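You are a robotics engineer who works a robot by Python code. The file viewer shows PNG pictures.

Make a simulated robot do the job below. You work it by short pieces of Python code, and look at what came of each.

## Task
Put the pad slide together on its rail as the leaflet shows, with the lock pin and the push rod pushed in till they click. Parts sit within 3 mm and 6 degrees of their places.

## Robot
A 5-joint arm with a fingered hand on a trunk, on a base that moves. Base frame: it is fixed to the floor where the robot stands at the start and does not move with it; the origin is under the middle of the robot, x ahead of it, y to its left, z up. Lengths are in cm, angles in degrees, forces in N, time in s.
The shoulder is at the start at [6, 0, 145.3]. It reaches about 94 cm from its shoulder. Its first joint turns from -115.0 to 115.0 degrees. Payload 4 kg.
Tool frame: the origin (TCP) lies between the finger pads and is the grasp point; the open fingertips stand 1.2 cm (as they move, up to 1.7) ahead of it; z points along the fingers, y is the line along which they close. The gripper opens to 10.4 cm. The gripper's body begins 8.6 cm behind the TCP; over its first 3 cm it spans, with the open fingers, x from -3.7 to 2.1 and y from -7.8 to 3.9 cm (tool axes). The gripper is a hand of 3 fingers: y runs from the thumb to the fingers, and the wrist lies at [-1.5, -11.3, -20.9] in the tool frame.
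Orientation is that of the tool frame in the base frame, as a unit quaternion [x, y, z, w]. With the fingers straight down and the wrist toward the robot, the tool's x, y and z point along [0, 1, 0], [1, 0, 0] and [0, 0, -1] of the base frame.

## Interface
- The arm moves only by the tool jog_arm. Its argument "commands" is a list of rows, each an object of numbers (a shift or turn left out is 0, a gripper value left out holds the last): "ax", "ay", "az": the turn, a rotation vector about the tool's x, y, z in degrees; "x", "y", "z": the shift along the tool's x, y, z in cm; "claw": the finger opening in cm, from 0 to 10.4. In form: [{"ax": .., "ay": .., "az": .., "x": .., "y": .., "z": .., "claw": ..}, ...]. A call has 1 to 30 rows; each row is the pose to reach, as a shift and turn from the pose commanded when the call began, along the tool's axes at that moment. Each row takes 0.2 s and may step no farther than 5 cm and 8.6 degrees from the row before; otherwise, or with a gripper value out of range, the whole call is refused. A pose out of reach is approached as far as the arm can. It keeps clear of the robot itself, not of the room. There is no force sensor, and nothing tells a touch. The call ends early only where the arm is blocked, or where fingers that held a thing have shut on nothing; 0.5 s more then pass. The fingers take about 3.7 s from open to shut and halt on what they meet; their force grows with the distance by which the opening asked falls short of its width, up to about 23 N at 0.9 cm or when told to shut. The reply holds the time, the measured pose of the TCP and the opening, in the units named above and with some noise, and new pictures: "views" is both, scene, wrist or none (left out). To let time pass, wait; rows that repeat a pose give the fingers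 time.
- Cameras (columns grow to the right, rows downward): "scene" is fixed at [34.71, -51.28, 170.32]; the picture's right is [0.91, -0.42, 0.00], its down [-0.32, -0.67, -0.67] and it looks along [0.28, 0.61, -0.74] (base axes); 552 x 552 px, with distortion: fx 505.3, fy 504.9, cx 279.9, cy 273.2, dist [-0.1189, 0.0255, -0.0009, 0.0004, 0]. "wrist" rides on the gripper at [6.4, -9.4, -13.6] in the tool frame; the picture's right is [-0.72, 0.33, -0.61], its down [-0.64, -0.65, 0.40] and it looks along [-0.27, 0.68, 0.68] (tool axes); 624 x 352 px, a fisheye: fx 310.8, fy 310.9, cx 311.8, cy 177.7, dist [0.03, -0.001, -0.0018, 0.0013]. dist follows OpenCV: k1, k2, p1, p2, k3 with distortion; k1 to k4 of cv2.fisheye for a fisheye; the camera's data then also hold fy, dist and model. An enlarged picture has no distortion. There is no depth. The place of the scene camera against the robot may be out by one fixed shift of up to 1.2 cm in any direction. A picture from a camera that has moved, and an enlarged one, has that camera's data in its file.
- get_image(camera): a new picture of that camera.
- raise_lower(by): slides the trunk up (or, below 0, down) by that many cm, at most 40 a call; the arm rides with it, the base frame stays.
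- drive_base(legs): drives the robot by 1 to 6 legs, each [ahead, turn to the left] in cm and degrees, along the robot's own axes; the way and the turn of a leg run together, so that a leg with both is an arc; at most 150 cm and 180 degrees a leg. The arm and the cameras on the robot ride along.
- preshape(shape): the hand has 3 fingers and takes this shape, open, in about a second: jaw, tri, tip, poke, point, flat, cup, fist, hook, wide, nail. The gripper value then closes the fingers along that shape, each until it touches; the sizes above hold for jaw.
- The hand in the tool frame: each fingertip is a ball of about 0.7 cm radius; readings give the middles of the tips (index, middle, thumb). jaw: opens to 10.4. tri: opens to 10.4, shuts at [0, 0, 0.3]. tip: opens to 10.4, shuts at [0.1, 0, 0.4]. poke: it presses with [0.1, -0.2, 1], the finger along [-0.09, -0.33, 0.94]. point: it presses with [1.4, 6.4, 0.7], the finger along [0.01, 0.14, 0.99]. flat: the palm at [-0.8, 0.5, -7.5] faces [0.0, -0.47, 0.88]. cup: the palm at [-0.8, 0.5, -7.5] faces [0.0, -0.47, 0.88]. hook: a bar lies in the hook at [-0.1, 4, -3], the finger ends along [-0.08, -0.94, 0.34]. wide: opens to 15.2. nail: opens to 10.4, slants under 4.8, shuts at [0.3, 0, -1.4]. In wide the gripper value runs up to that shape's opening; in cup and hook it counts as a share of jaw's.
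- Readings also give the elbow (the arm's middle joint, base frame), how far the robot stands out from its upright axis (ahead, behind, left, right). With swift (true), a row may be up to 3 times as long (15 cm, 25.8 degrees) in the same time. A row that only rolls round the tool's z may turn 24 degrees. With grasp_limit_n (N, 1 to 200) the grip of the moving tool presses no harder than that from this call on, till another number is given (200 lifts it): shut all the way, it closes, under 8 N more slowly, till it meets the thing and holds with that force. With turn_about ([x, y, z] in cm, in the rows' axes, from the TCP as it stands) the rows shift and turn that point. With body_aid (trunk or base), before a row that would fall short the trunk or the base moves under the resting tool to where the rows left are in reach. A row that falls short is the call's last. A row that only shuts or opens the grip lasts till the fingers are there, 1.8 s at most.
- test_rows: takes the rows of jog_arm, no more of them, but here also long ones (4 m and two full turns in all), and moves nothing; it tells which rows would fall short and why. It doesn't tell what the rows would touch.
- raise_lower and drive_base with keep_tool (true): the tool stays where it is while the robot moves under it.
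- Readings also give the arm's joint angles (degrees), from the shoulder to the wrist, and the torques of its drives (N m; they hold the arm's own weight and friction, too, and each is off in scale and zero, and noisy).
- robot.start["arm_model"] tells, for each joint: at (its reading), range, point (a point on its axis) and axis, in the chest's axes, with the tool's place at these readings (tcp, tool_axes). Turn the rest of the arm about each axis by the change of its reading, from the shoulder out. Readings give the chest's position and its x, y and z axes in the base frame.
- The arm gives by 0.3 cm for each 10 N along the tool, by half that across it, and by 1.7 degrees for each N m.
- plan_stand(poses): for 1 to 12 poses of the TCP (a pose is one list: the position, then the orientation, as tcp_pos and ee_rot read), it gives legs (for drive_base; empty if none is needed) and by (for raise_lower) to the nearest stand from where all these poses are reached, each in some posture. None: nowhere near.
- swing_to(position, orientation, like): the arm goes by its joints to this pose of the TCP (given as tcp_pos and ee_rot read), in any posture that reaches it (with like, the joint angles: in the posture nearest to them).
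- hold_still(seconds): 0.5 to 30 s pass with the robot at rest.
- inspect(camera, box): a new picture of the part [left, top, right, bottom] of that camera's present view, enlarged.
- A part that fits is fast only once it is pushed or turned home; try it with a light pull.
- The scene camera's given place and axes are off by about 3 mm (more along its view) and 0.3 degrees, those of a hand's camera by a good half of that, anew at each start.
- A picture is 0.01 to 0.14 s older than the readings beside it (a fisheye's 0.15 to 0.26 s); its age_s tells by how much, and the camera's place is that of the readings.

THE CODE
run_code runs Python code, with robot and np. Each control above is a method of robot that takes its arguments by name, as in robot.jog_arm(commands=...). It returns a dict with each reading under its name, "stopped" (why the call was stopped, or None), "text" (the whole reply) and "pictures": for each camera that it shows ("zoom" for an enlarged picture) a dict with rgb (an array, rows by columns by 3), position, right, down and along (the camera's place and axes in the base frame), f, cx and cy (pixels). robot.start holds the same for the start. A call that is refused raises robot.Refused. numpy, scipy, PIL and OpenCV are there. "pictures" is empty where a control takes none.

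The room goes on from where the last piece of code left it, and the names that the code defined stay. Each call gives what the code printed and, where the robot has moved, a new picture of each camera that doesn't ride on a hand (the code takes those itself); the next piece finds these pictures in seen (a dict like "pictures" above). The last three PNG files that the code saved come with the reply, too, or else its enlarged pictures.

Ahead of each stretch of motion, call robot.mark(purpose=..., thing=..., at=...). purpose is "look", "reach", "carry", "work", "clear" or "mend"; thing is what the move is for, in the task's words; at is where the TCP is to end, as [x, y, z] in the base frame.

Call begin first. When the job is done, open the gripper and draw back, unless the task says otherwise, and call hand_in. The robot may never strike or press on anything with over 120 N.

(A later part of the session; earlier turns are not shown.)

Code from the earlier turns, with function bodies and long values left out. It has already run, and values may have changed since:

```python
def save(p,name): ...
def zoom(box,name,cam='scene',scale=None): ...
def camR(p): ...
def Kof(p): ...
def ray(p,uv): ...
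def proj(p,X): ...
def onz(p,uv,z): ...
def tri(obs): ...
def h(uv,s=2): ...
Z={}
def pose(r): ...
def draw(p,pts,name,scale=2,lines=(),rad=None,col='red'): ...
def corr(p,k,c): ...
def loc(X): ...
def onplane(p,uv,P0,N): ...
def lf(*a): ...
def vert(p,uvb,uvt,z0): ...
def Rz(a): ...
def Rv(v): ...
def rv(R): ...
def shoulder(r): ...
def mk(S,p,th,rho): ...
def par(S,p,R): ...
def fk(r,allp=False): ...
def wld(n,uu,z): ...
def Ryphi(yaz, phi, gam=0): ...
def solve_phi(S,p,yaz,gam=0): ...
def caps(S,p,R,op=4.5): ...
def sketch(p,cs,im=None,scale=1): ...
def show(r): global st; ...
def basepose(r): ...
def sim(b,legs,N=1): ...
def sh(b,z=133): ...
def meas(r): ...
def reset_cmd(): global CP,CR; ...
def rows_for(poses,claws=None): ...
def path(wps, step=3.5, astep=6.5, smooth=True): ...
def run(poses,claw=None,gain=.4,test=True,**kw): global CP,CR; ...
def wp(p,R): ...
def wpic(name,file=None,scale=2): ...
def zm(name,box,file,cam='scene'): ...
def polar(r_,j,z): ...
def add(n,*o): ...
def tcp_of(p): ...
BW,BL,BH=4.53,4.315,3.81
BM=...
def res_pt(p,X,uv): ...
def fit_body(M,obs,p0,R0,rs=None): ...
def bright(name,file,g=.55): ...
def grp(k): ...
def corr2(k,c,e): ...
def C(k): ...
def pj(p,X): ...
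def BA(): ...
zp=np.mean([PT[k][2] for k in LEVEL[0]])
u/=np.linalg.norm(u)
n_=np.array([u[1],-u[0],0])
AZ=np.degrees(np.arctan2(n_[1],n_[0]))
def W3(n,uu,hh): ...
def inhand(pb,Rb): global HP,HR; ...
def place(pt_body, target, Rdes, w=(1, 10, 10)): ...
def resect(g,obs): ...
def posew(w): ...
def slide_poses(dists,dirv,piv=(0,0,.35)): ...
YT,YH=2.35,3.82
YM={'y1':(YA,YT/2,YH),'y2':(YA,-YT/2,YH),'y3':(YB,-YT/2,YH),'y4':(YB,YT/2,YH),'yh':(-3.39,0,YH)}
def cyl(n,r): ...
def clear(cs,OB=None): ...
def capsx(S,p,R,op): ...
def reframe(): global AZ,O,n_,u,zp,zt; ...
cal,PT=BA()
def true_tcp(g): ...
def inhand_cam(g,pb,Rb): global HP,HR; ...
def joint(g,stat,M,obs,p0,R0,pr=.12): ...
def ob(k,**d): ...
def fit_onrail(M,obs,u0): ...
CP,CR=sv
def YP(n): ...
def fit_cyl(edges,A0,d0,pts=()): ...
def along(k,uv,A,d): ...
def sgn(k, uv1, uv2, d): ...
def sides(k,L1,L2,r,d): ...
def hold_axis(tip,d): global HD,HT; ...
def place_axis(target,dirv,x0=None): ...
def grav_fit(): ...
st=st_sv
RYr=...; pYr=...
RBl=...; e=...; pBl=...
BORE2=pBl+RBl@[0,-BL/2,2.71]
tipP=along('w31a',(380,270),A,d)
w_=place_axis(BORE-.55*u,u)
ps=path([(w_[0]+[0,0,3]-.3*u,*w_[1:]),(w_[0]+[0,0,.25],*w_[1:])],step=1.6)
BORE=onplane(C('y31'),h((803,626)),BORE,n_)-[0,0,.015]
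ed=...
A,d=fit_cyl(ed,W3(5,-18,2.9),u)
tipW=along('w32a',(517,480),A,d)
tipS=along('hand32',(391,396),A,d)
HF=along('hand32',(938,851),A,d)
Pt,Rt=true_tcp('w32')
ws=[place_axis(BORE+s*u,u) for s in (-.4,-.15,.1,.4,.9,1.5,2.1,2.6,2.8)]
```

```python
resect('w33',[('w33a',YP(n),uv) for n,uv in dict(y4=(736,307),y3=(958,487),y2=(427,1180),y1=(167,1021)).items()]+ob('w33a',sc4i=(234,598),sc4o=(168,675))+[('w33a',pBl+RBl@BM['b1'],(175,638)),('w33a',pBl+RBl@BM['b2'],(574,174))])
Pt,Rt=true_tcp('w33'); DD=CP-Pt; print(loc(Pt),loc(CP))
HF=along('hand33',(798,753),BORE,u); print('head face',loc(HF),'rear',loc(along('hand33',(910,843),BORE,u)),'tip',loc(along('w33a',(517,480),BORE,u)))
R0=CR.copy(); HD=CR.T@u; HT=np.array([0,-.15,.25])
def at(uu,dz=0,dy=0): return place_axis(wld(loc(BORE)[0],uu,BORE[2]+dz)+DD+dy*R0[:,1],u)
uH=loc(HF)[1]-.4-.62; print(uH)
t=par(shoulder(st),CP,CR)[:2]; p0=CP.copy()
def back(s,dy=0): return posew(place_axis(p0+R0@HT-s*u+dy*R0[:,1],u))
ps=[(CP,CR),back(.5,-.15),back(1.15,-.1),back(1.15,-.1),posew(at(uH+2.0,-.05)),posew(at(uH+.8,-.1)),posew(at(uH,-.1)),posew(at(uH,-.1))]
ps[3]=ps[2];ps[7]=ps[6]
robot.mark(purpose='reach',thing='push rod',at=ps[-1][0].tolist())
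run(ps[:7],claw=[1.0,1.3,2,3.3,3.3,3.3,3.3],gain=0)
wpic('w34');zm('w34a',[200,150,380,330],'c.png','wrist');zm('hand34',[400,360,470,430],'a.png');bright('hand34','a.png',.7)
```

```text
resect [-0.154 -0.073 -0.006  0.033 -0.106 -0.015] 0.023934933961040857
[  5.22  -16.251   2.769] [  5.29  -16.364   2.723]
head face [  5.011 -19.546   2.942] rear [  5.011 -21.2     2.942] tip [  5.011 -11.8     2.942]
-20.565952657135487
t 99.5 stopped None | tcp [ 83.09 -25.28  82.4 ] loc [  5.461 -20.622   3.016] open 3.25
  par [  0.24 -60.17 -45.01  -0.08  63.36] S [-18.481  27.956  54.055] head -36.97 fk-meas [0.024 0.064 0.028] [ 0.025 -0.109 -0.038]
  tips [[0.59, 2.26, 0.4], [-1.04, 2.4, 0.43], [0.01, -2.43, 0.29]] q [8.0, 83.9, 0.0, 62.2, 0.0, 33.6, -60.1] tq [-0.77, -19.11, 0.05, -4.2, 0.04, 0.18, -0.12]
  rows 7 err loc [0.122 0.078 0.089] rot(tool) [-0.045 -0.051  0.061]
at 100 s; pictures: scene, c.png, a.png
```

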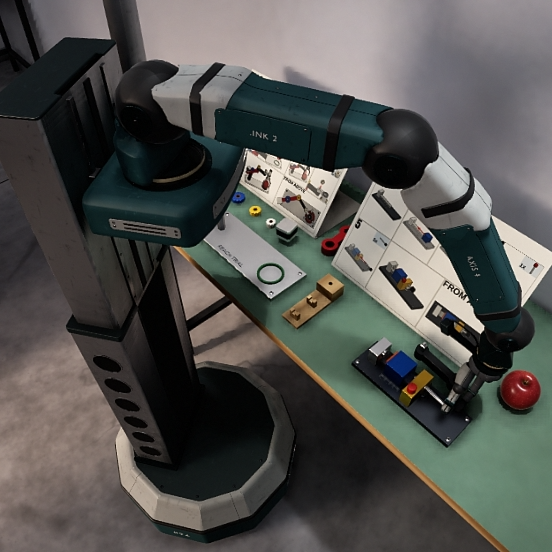

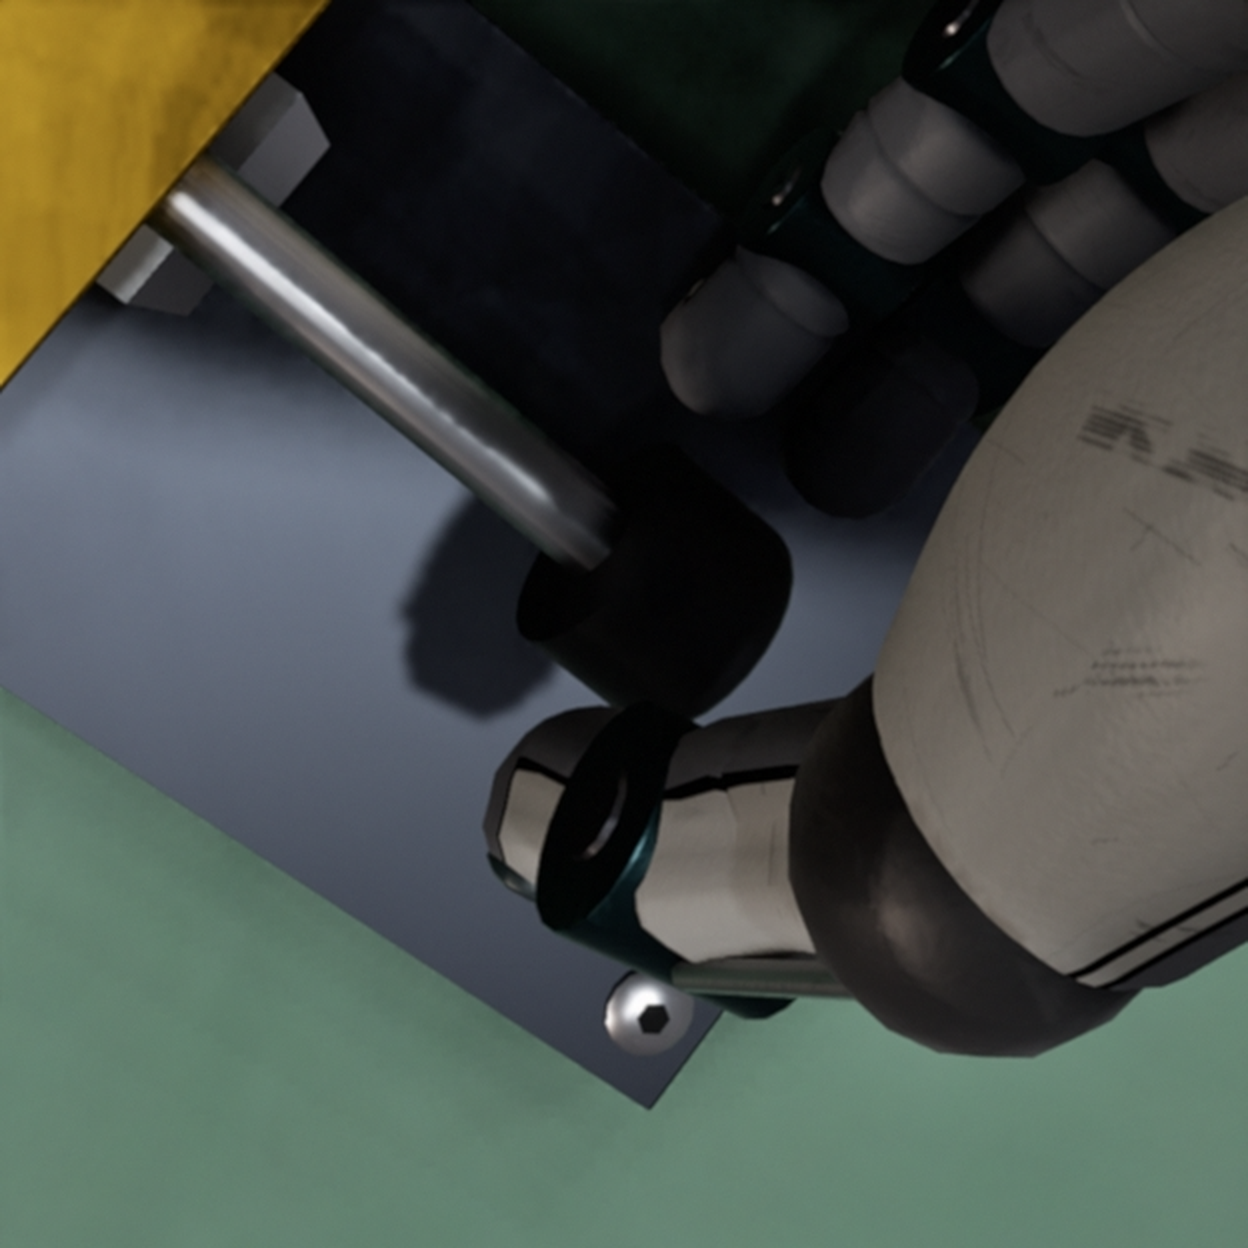

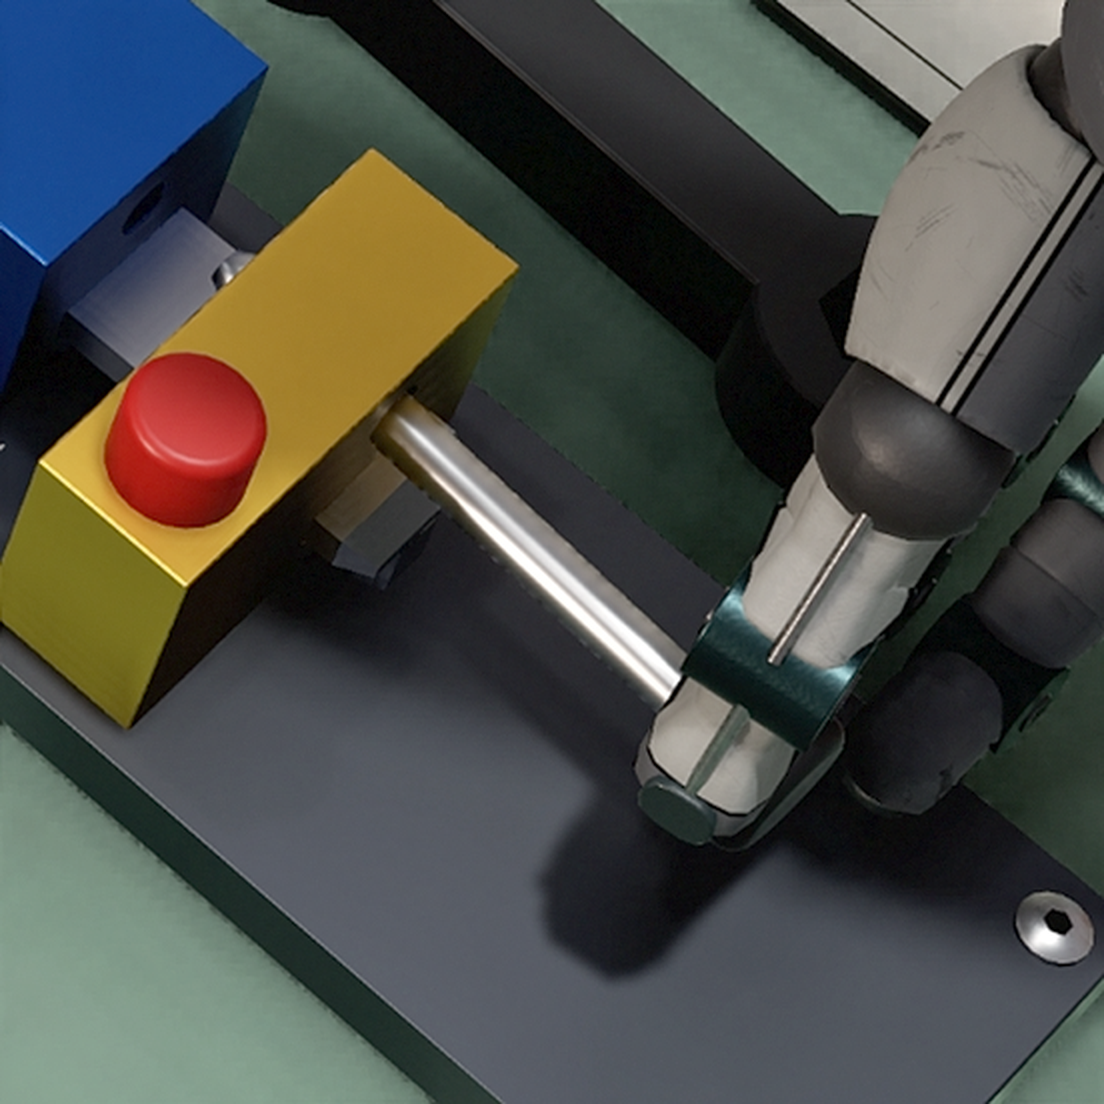

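```python
resect('w34',ob('w34a',scr4=(653,1018),pl4=(649,1110),rt1=(187,315),rt2=(331,146),re1=(126,304),re2=(302,92)))
Pt,Rt=true_tcp('w34'); DD=CP-Pt; print(loc(Pt),loc(CP))
ed=sides('hand34',[(455,435),(686,653)],[(420,492),(648,704)],.39,u)+sides('w34a',[(212,282),(535,543)],[(280,208),(590,478)],.39,u)
A,d=fit_cyl(ed,W3(5,-18,2.9),u); print(np.degrees(Rz(-AZ)@d)); HF=along('w34a',(592,538),A,d); print(loc(HF),'in tool',Rt.T@(HF-Pt),Rt.T@(HF-.9*d-Pt))
```

```text
resect [-0.106  0.187 -0.007  0.064  0.056  0.053] 0.029546005130420085
[  5.206 -20.268   3.096] [  5.351 -20.684   2.905]
cyl res [-0.018  0.002  0.02  -0.005  0.011 -0.025 -0.013  0.027  0.006] rscale 1.031132221905358
[ 2.735 57.168  2.679]
[  4.726 -19.428   2.584] in tool [ 0.832 -0.091  0.706] [-0.066 -0.085  0.757]
at 100 s; pictures: none, as the robot has not moved
```

```python
HC=HF-.9*d; sft=Rt@np.array([-.17,.06,.5]); wg=wp(CP+sft,CR)
robot.mark(purpose='reach',thing='push rod',at=wg[0].tolist())
run([posew(wg)]*2,claw=[None,0],gain=0,grasp_limit_n=15)
HT=CR.T@(HC-CP); HD=CR.T@u; uC=loc(HC)[1]; print(uC)
def at(uu): return place_axis(wld(loc(BORE)[0],uu,BORE[2]),u)
if st['opening']>1.2:
    ws=[at(uC+s) for s in (.15,.5,.9,1.2,1.5,1.9)]
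    robot.mark(purpose='work',thing='push rod',at=ws[-1][0].tolist())
    run([posew(w) for w in ws],gain=0)
wpic('w35');zm('w35a',[150,100,380,330],'c.png','wrist');bright('w35a','c.png',.7);zm('hand35',[365,335,460,430],'a.png');bright('hand35','a.png',.7)
```

```text
t 101.2 stopped None | tcp [ 82.88 -25.6   81.82] loc [  5.17  -20.87    2.436] open 1.35
  par [  0.24 -60.54 -45.39  -0.08  63.68] S [-18.481  27.956  54.045] head -36.97 fk-meas [-0.082  0.131  0.067] [ 0.091 -0.037 -0.038]
  tips [[0.52, 1.49, 0.41], [-1.08, 0.45, 0.34], [-0.02, -1.65, 0.28]] q [8.4, 84.8, 0.0, 61.3, 0.0, 33.7, -60.5] tq [-0.39, -19.49, -0.01, -3.77, 0.04, 0.13, -0.14]
  rows 2 err loc [ 0.061  0.025 -0.044] rot(tool) [-0.015 -0.01   0.031]
-20.326125406278145
t 102.8 stopped None | tcp [ 82.65 -23.72  82.35] loc [  5.476 -19.001   2.966] open 1.02
  par [  0.26 -59.3  -44.25   0.03  62.12] S [-18.488  27.968  54.056] head -36.97 fk-meas [-0.013  0.21  -0.04 ] [-0.043 -0.018  0.07 ]
  tips [[0.57, 1.6, 0.52], [-1.13, 0.44, 0.33], [0.03, -1.61, 0.37]] q [7.1, 82.1, 0.0, 67.1, 0.0, 30.5, -59.2] tq [-0.52, -19.05, 0.0, -3.88, 0.05, 0.22, -0.18]
  rows 6 err loc [0.065 0.011 0.054] rot(tool) [-0.051 -0.042  0.087]
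at 103 s; pictures: scene, c.png, a.png
```

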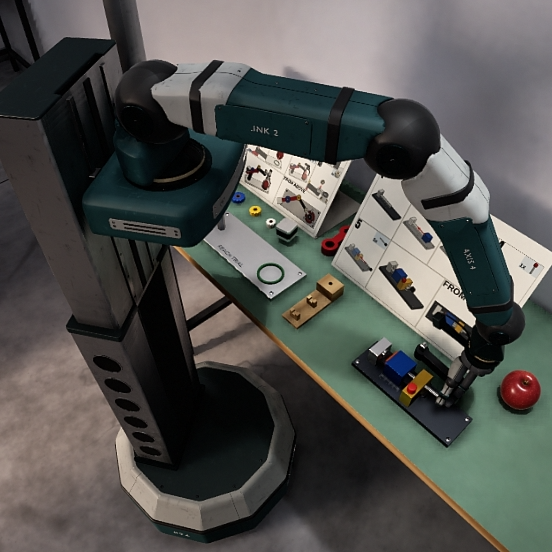

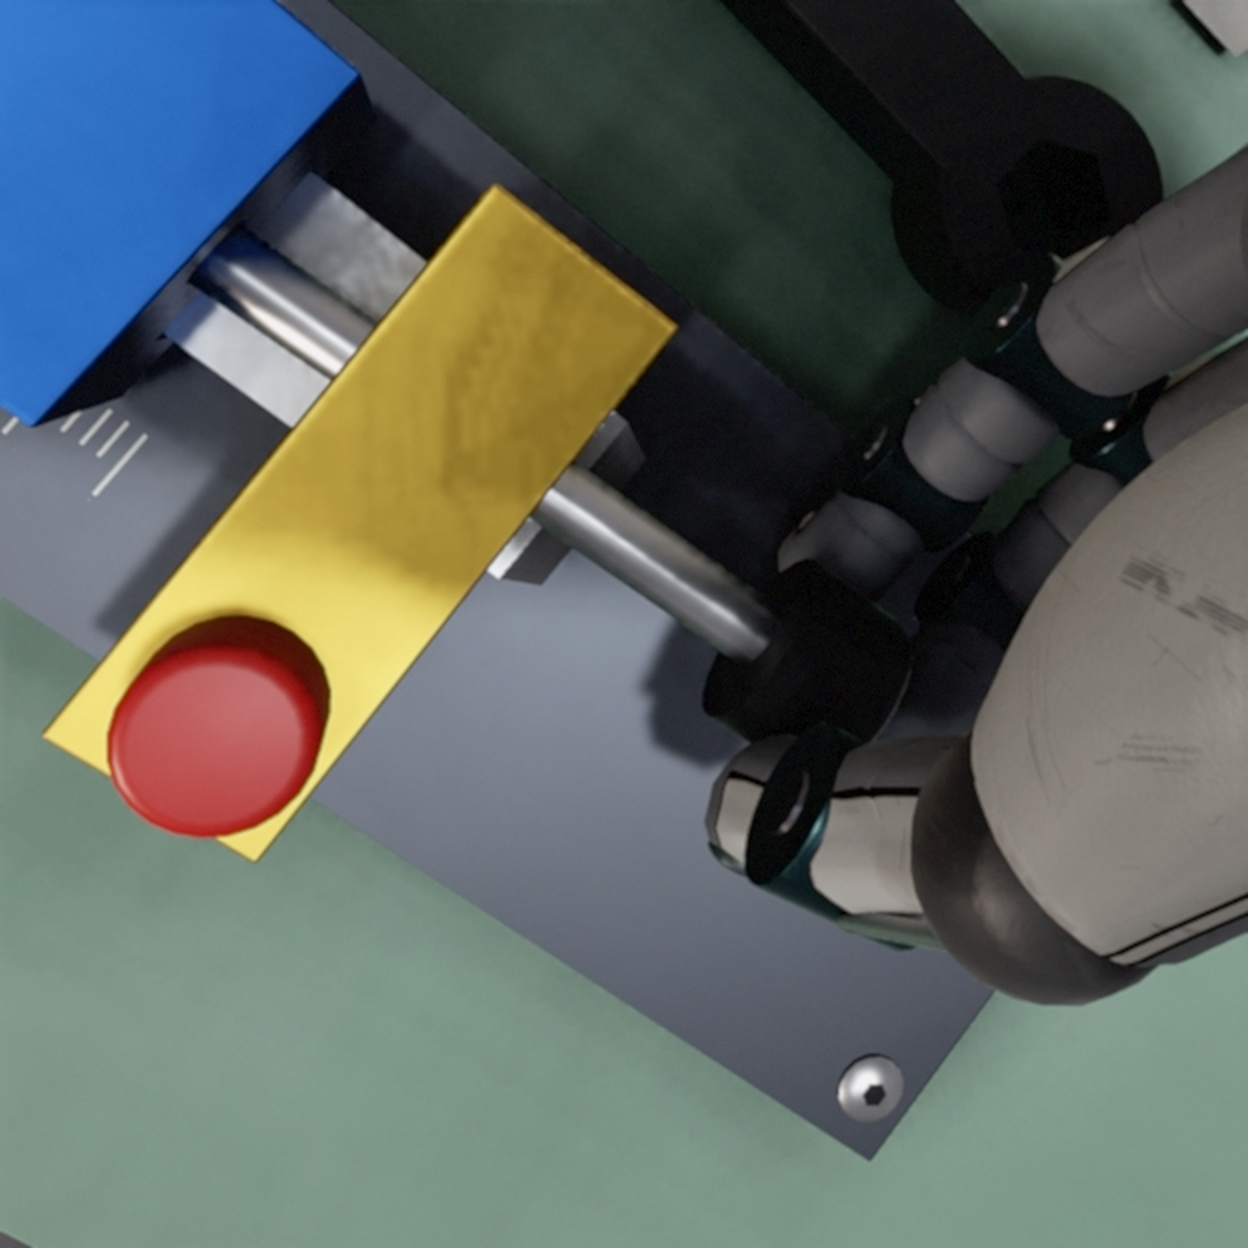

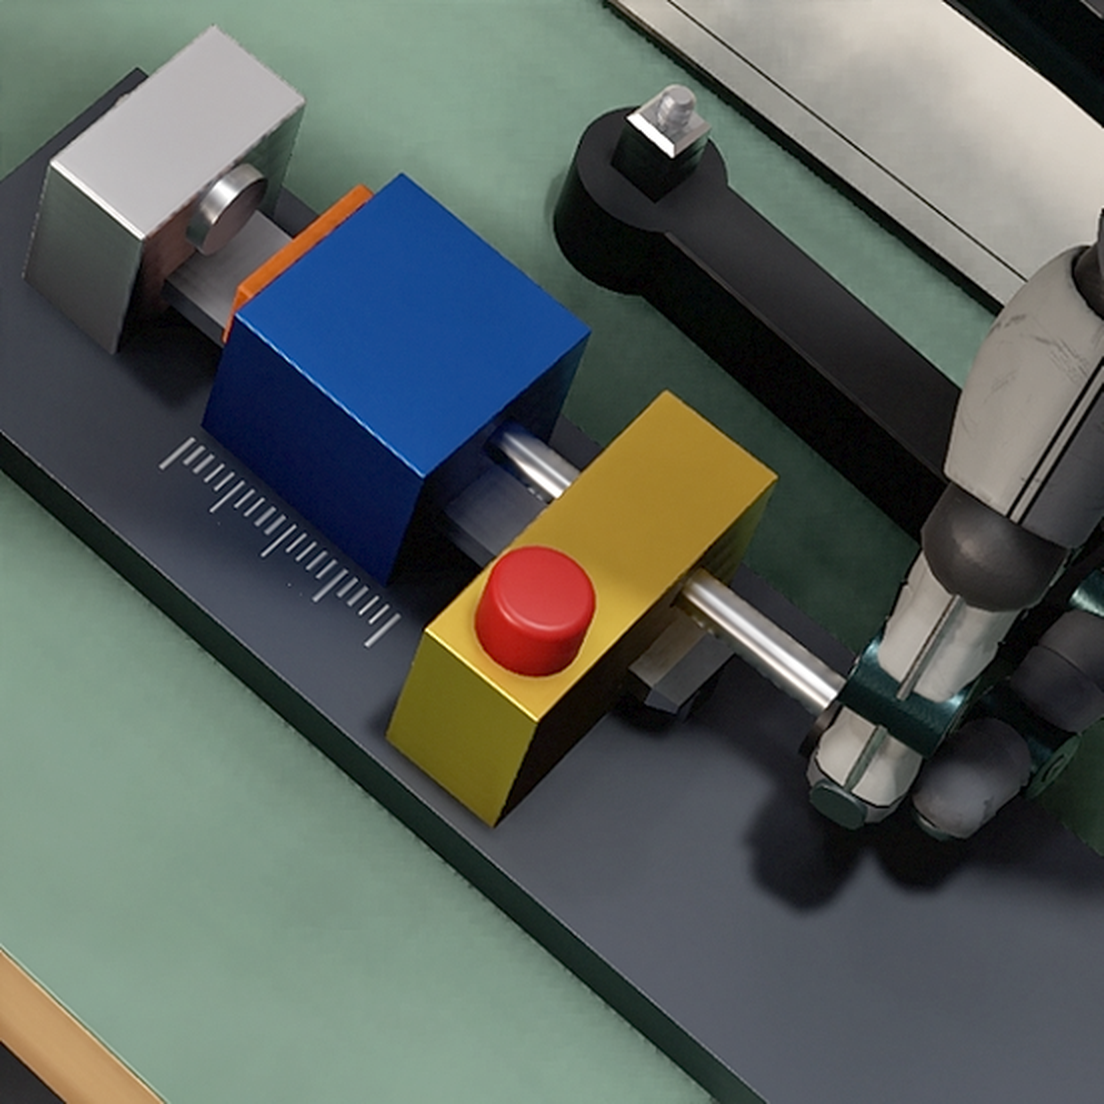

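```python
zm('h37',[365,335,460,430],'h37.png')
print(uC, loc(CP))
```

```text
-20.326125406278145 [  5.424 -18.95    2.87 ]
at 103 s; pictures: h37.png
```

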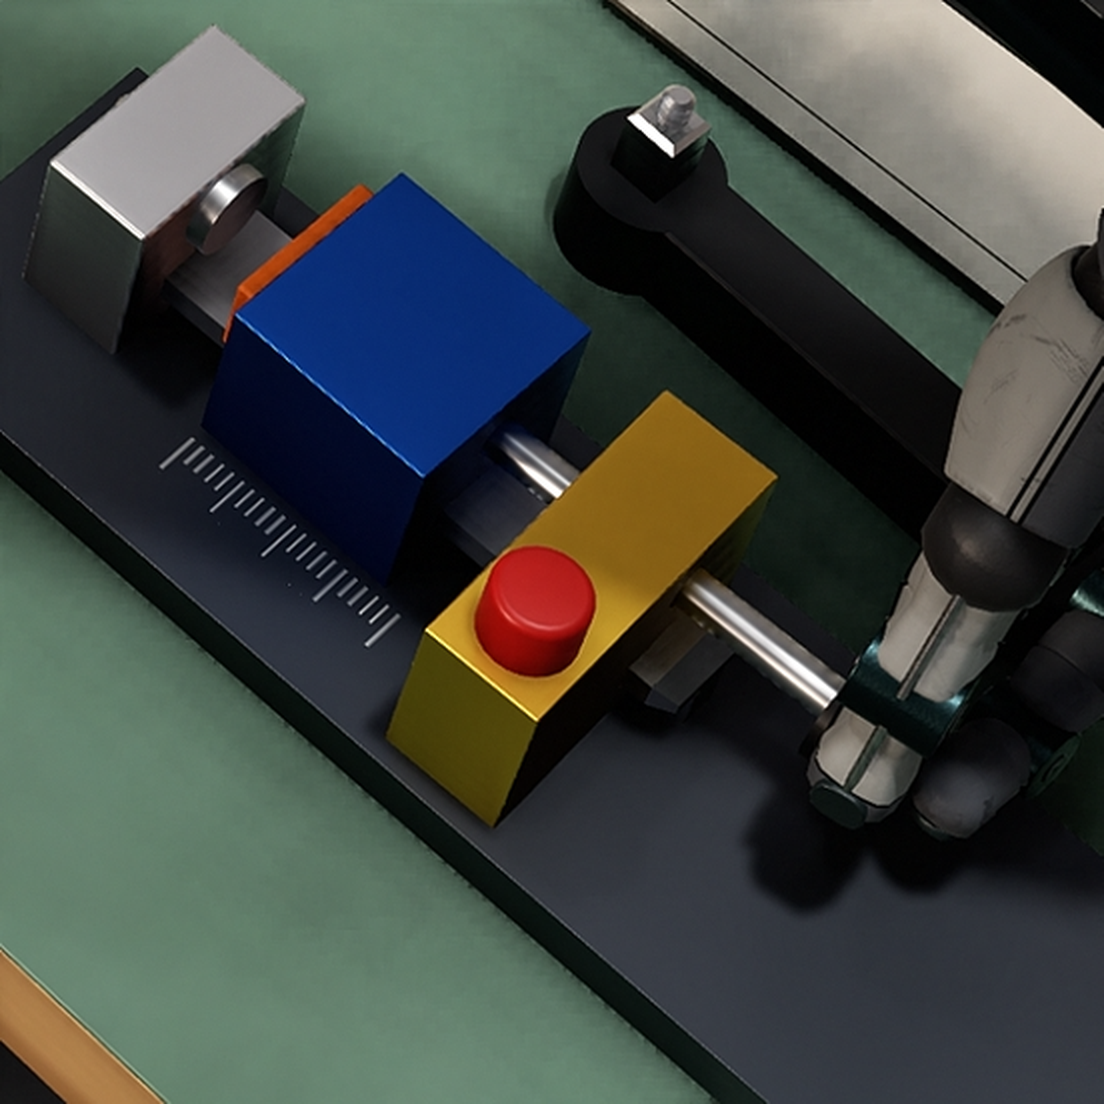

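```python
from PIL import Image
r=robot.get_image(camera='scene')
Image.fromarray(r['pictures']['scene']['rgb']).resize((1104,1104),Image.LANCZOS).save('sc37.png')
print(r['text'][:1500])
```

```text
taken
at 103 s; pictures: sc37.png
```

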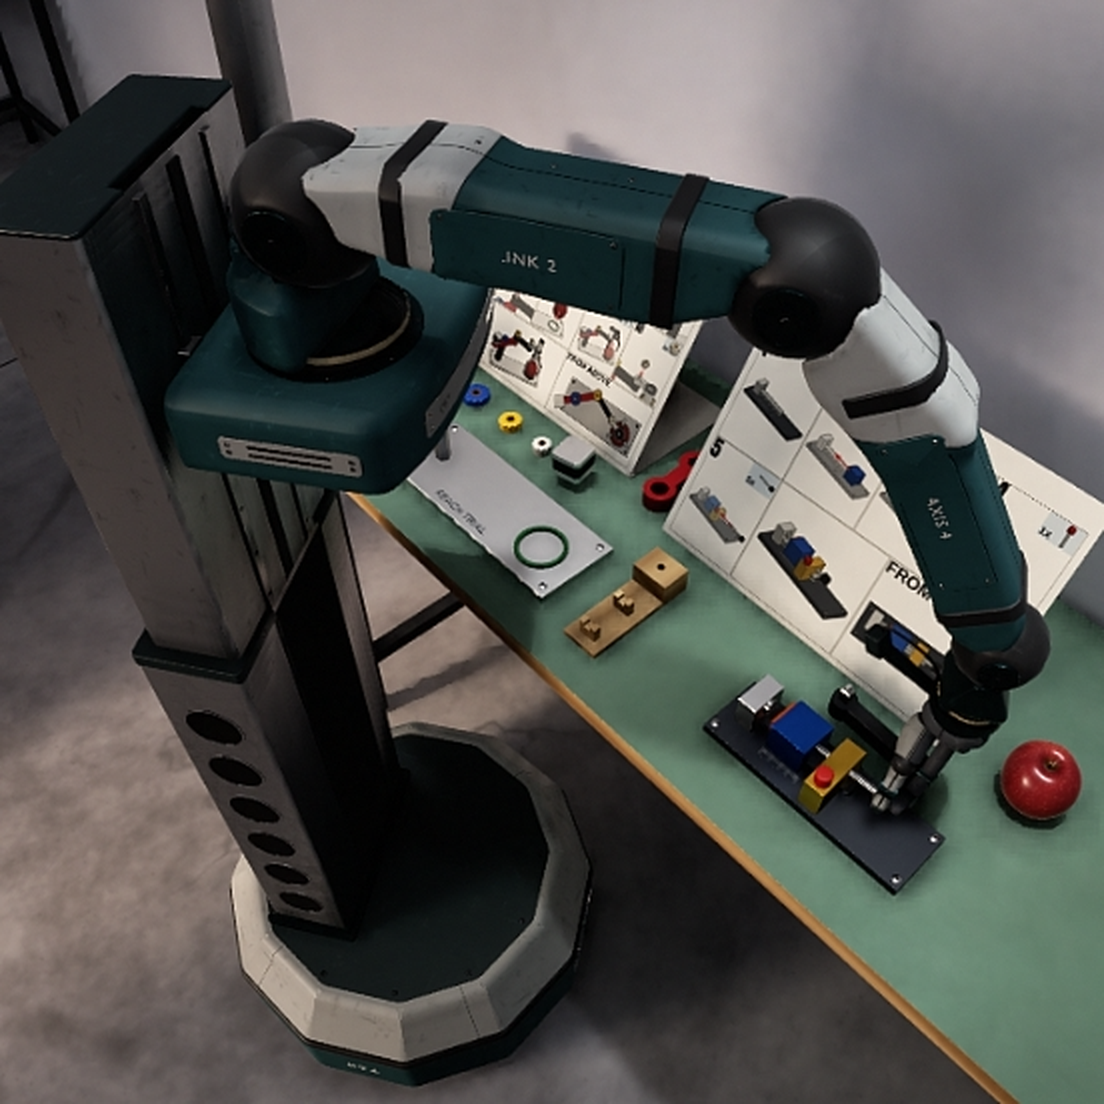

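```python
robot.mark(purpose='work',thing='push rod',at=[float(x) for x in at(-16.0)[0]])
r=run([posew(at(uu)) for uu in np.linspace(uC+1.9,-17.0,6)[1:]],gain=0)
zm('h38',[365,335,460,430],'h38.png')
wpic('w38')
```

```text
t 104.3 stopped None | tcp [ 82.32 -22.32  82.37] loc [  5.551 -17.565   2.986] open 1.12
  par [  0.37 -58.51 -43.43   0.03  60.96] S [-18.484  27.946  54.045] head -36.97 fk-meas [-0.073  0.109 -0.078] [0.033 0.067 0.041]
  tips [[0.61, 1.54, 0.38], [-1.13, 0.44, 0.33], [0.03, -1.61, 0.37]] q [6.4, 80.7, 0.0, 70.8, 0.0, 28.2, -58.5] tq [-1.03, -19.13, -0.02, -3.05, 0.07, 0.17, -0.11]
  rows 5 err loc [ 0.115 -0.003  0.062] rot(tool) [-0.072 -0.076  0.095]
at 104 s; pictures: scene, h38.png
```

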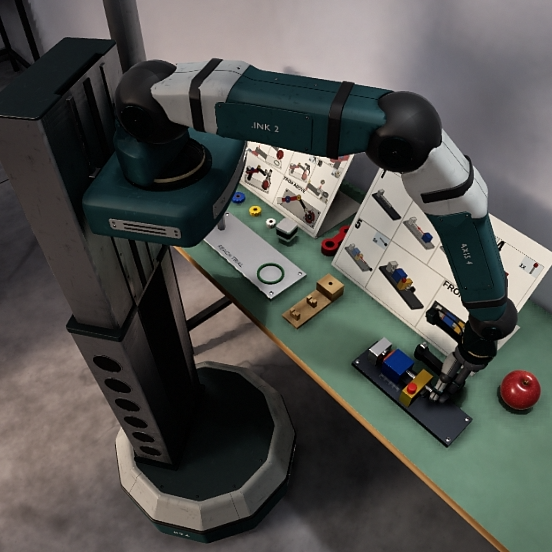

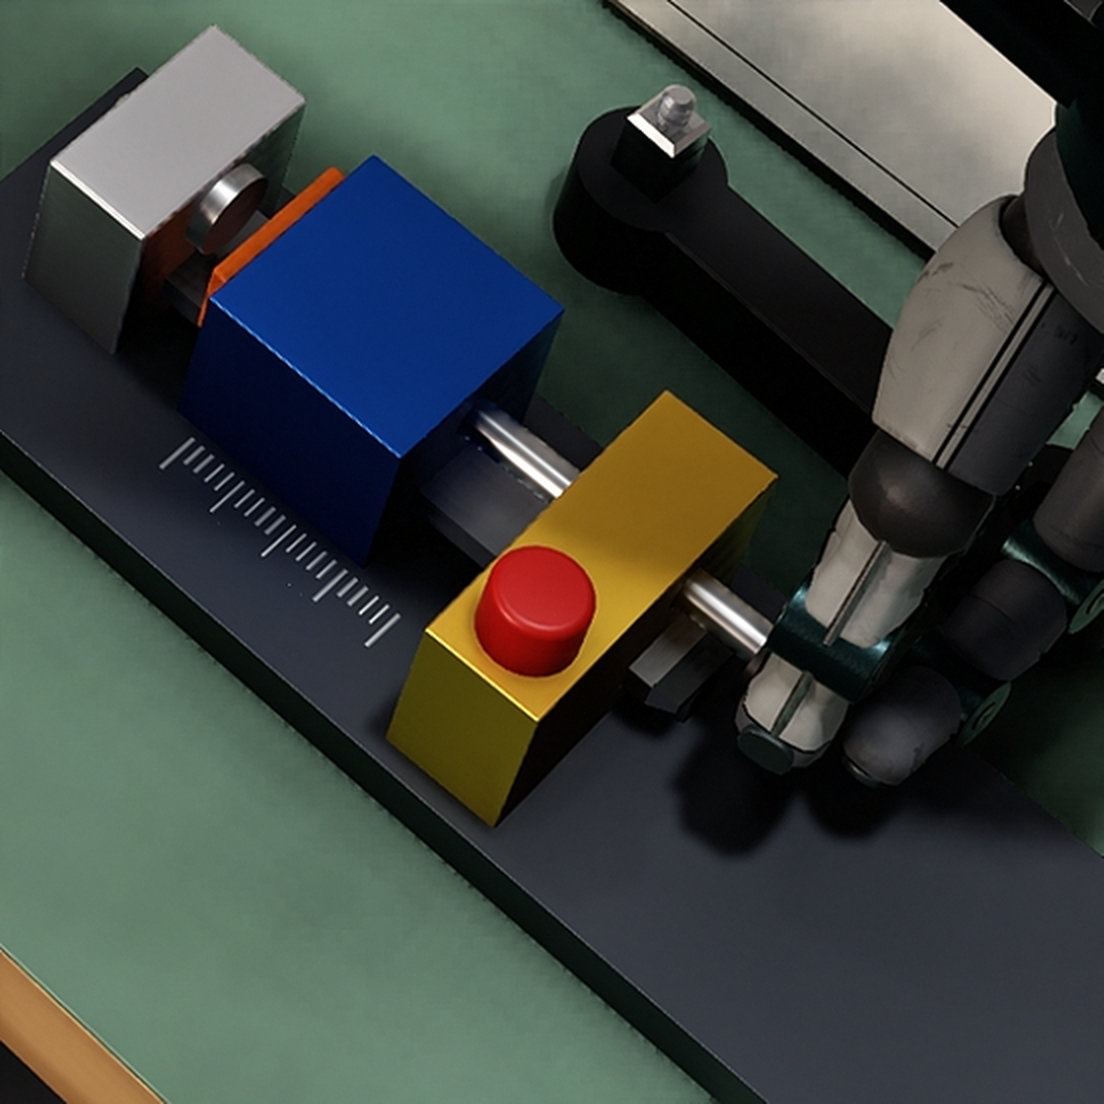

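```python
for uv in [(210,296),(374,155),(565,312),(398,458)]:
    print(loc(onz(C('h38'),h(uv),zp+3.97)))
for uv in [(236,313),(402,173),(592,333),(423,476)]:
    print('old',loc(onz(C('h37'),h(uv),zp+3.97)))
zm('w38a',[200,80,420,300],'w38a.png',cam='wrist')
bright('w38a','w38b.png',0.6)
```

```text
[ 2.7   -5.466  3.97 ]
[ 7.213 -5.483  3.97 ]
[ 7.166 -9.858  3.97 ]
[ 2.634 -9.786  3.97 ]
old [ 2.776 -6.003  3.97 ]
old [ 7.29  -6.068  3.97 ]
old [  7.18  -10.446   3.97 ]
old [  2.68  -10.302   3.97 ]
at 104 s; pictures: w38a.png, w38b.png
```

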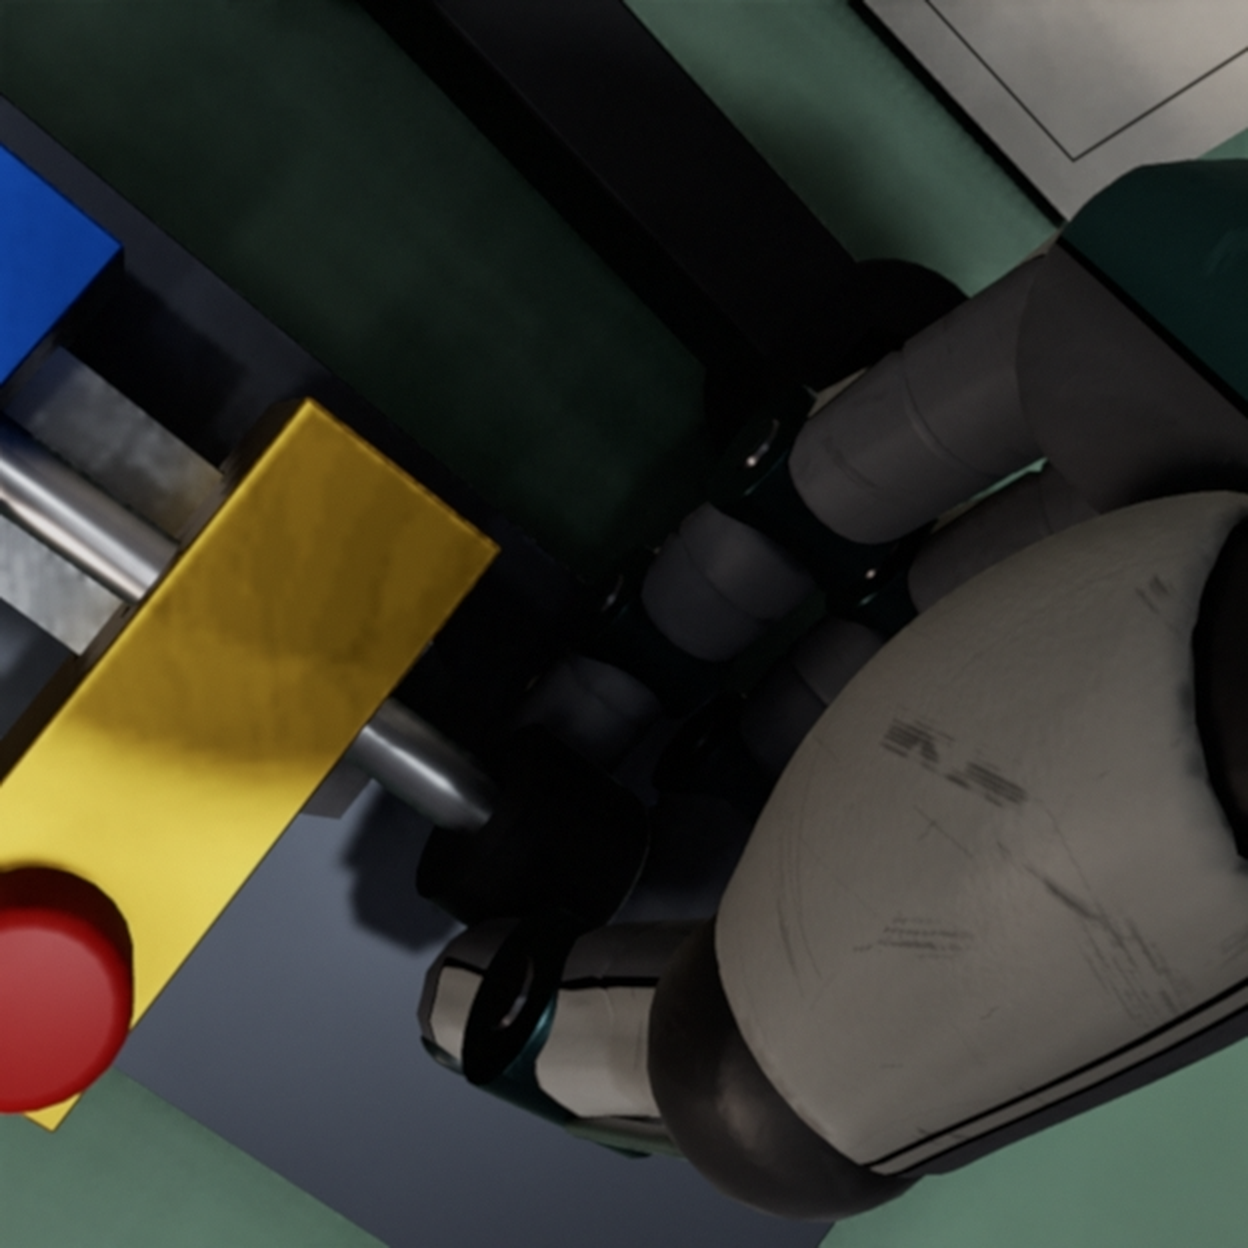

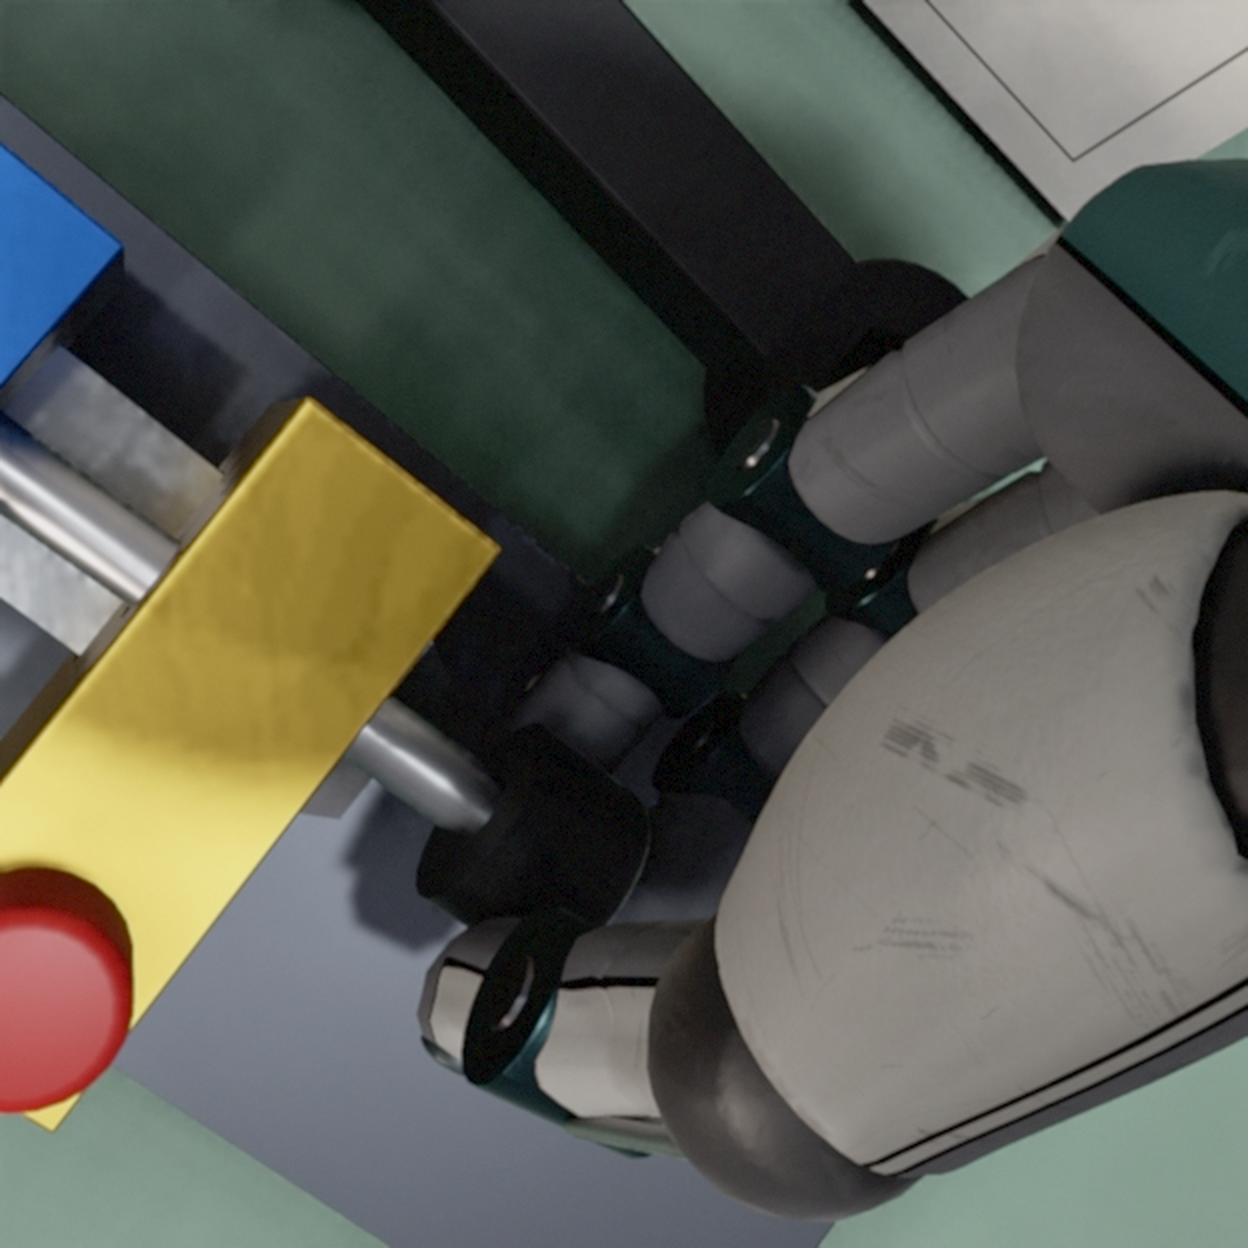

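```python
for uv in [(427,630),(666,391),(777,477),(538,720)]:
    print('yellow',loc(onz(C('h38'),h(uv),zp+3.97)))
for uv in [(52,162),(214,26),(305,99),(142,238)]:
    print('stop',[loc(onz(C('h38'),h(uv),zp+hh)) for hh in (3.97,4.2)])
for uv in [(308,400),(499,548),(55,1130),(122,247)]:
    print('w',loc(onz(C('w38a'),h(uv),zp+3.97)))
print(along('w38a',(478,808),BORE,u))
print([k for k in Z])
```

```text
yellow [  0.395 -12.248   3.97 ]
yellow [  7.208 -12.045   3.97 ]
yellow [  7.266 -14.385   3.97 ]
yellow [  0.469 -14.558   3.97 ]
stop [array([ 2.723, -1.713,  3.97 ]), array([ 2.585, -1.795,  4.2  ])]
stop [array([ 7.21 , -1.703,  3.97 ]), array([ 7.061, -1.784,  4.2  ])]
stop [array([ 7.218, -3.865,  3.97 ]), array([ 7.068, -3.941,  4.2  ])]
stop [array([ 2.715, -3.864,  3.97 ]), array([ 2.577, -3.94 ,  4.2  ])]
w [  7.26  -12.183   3.97 ]
w [  7.338 -14.495   3.97 ]
w [  0.564 -14.685   3.97 ]
w [  7.251 -10.058   3.97 ]
[ 81.448 -21.259  82.326]
['railA', 'railB', 'blue', 'hand0', 'pin', 'rod', 'yel', 'yelw', 'top', 'zw1', 'zw2', 'mid', 'leg', 'w1', 'w1a', 'w1b', 'w1c', 'w1d', 'hand1', 'w1e', 'w2', 'hand2', 'w2a', 'w3', 'w3a', 'w3b', 'w3c', 'w4', 'w4c', 'w4a', 'hand4', 'w5c', 'hand5', 'w6c', 'hand6', 'w7', 'b7', 'w7a', 'hand7', 'w8', 'hand8', 'w8a', 'w9', 'hand9', 'w9a', 'w10a', 'w11', 'hand11', 'w11a', 'w12', 'hand12', 'w12a', 'w13a', 'hand13', 'w14', 'w14a', 'hand14', 'w15', 'w15a', 'hand15', 'hand16', 'w17', 'w17a', 'y17', 'hand17', 'w18', 'w18a', 'hand18', 'w19', 'w19a', 'hand19', 'w19b', 'hand19b', 'w20', 'w20a', 'w20b', 'hand20b', 'w21', 'w21b', 'hand21b', 'w22', 'w22b', 'hand22b', 'w23', 'w23b', 'hand23b', 'hand24b', 'rod2', 'w25', 'w25a', 'y25', 'hand25', 'w26', 'w26a', 'hand26', 'w27', 'w27a', 'hand27', 'w28', 'w28b', 'w28c', 'w28a', 'w29', 'w29a', 'hand29',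 'w30', 'w30a', 'hand30', 'w31', 'w31a', 'hand31', 'w31b', 'y31', 'w32', 'w32a', 'hand32', 'w33', 'w33a', 'hand33', 'w34', 'w34a', 'hand34', 'w35', 'w35a', 'hand35', 'h37', 'h38', 'w38', 'w38a']
at 104 s; pictures: none, as the robot has not moved
```

```python
print('head face',loc(along('w38a',(478,808),BORE,u)))
robot.mark(purpose='work',thing='push rod',at=[float(x) for x in at(-15.8)[0]])
r=run([posew(at(uu)) for uu in (-16.7,-16.45,-16.25,-16.1,-15.95,-15.8)],gain=0)
zm('h39',[365,335,460,430],'h39.png')
wpic('w39'); zm('w39a',[200,80,420,300],'w39a.png',cam='wrist'); bright('w39a','w39a.png',0.6)
```

```text
head face [  5.011 -16.302   2.942]
t 106.0 stopped None | tcp [ 81.95 -21.35  82.33] loc [  5.468 -16.53    2.946] open 1.15
  par [  0.51 -57.8  -42.86   0.11  59.94] S [-18.497  27.729  54.053] head -36.99 fk-meas [ 0.038 -0.136  0.009] [-0.04   0.076  0.062]
  tips [[0.6, 1.48, 0.47], [-1.19, 0.33, 0.21], [0.03, -1.61, 0.37]] q [5.9, 79.6, 0.0, 73.6, 0.0, 26.3, -57.9] tq [-2.63, -16.73, 0.12, -0.92, 0.02, 1.35, 0.05]
  rows 6 err loc [ 0.043 -0.248  0.049] rot(tool) [-0.16  -0.119  0.266]
at 106 s; pictures: scene, h39.png, w39a.png
```

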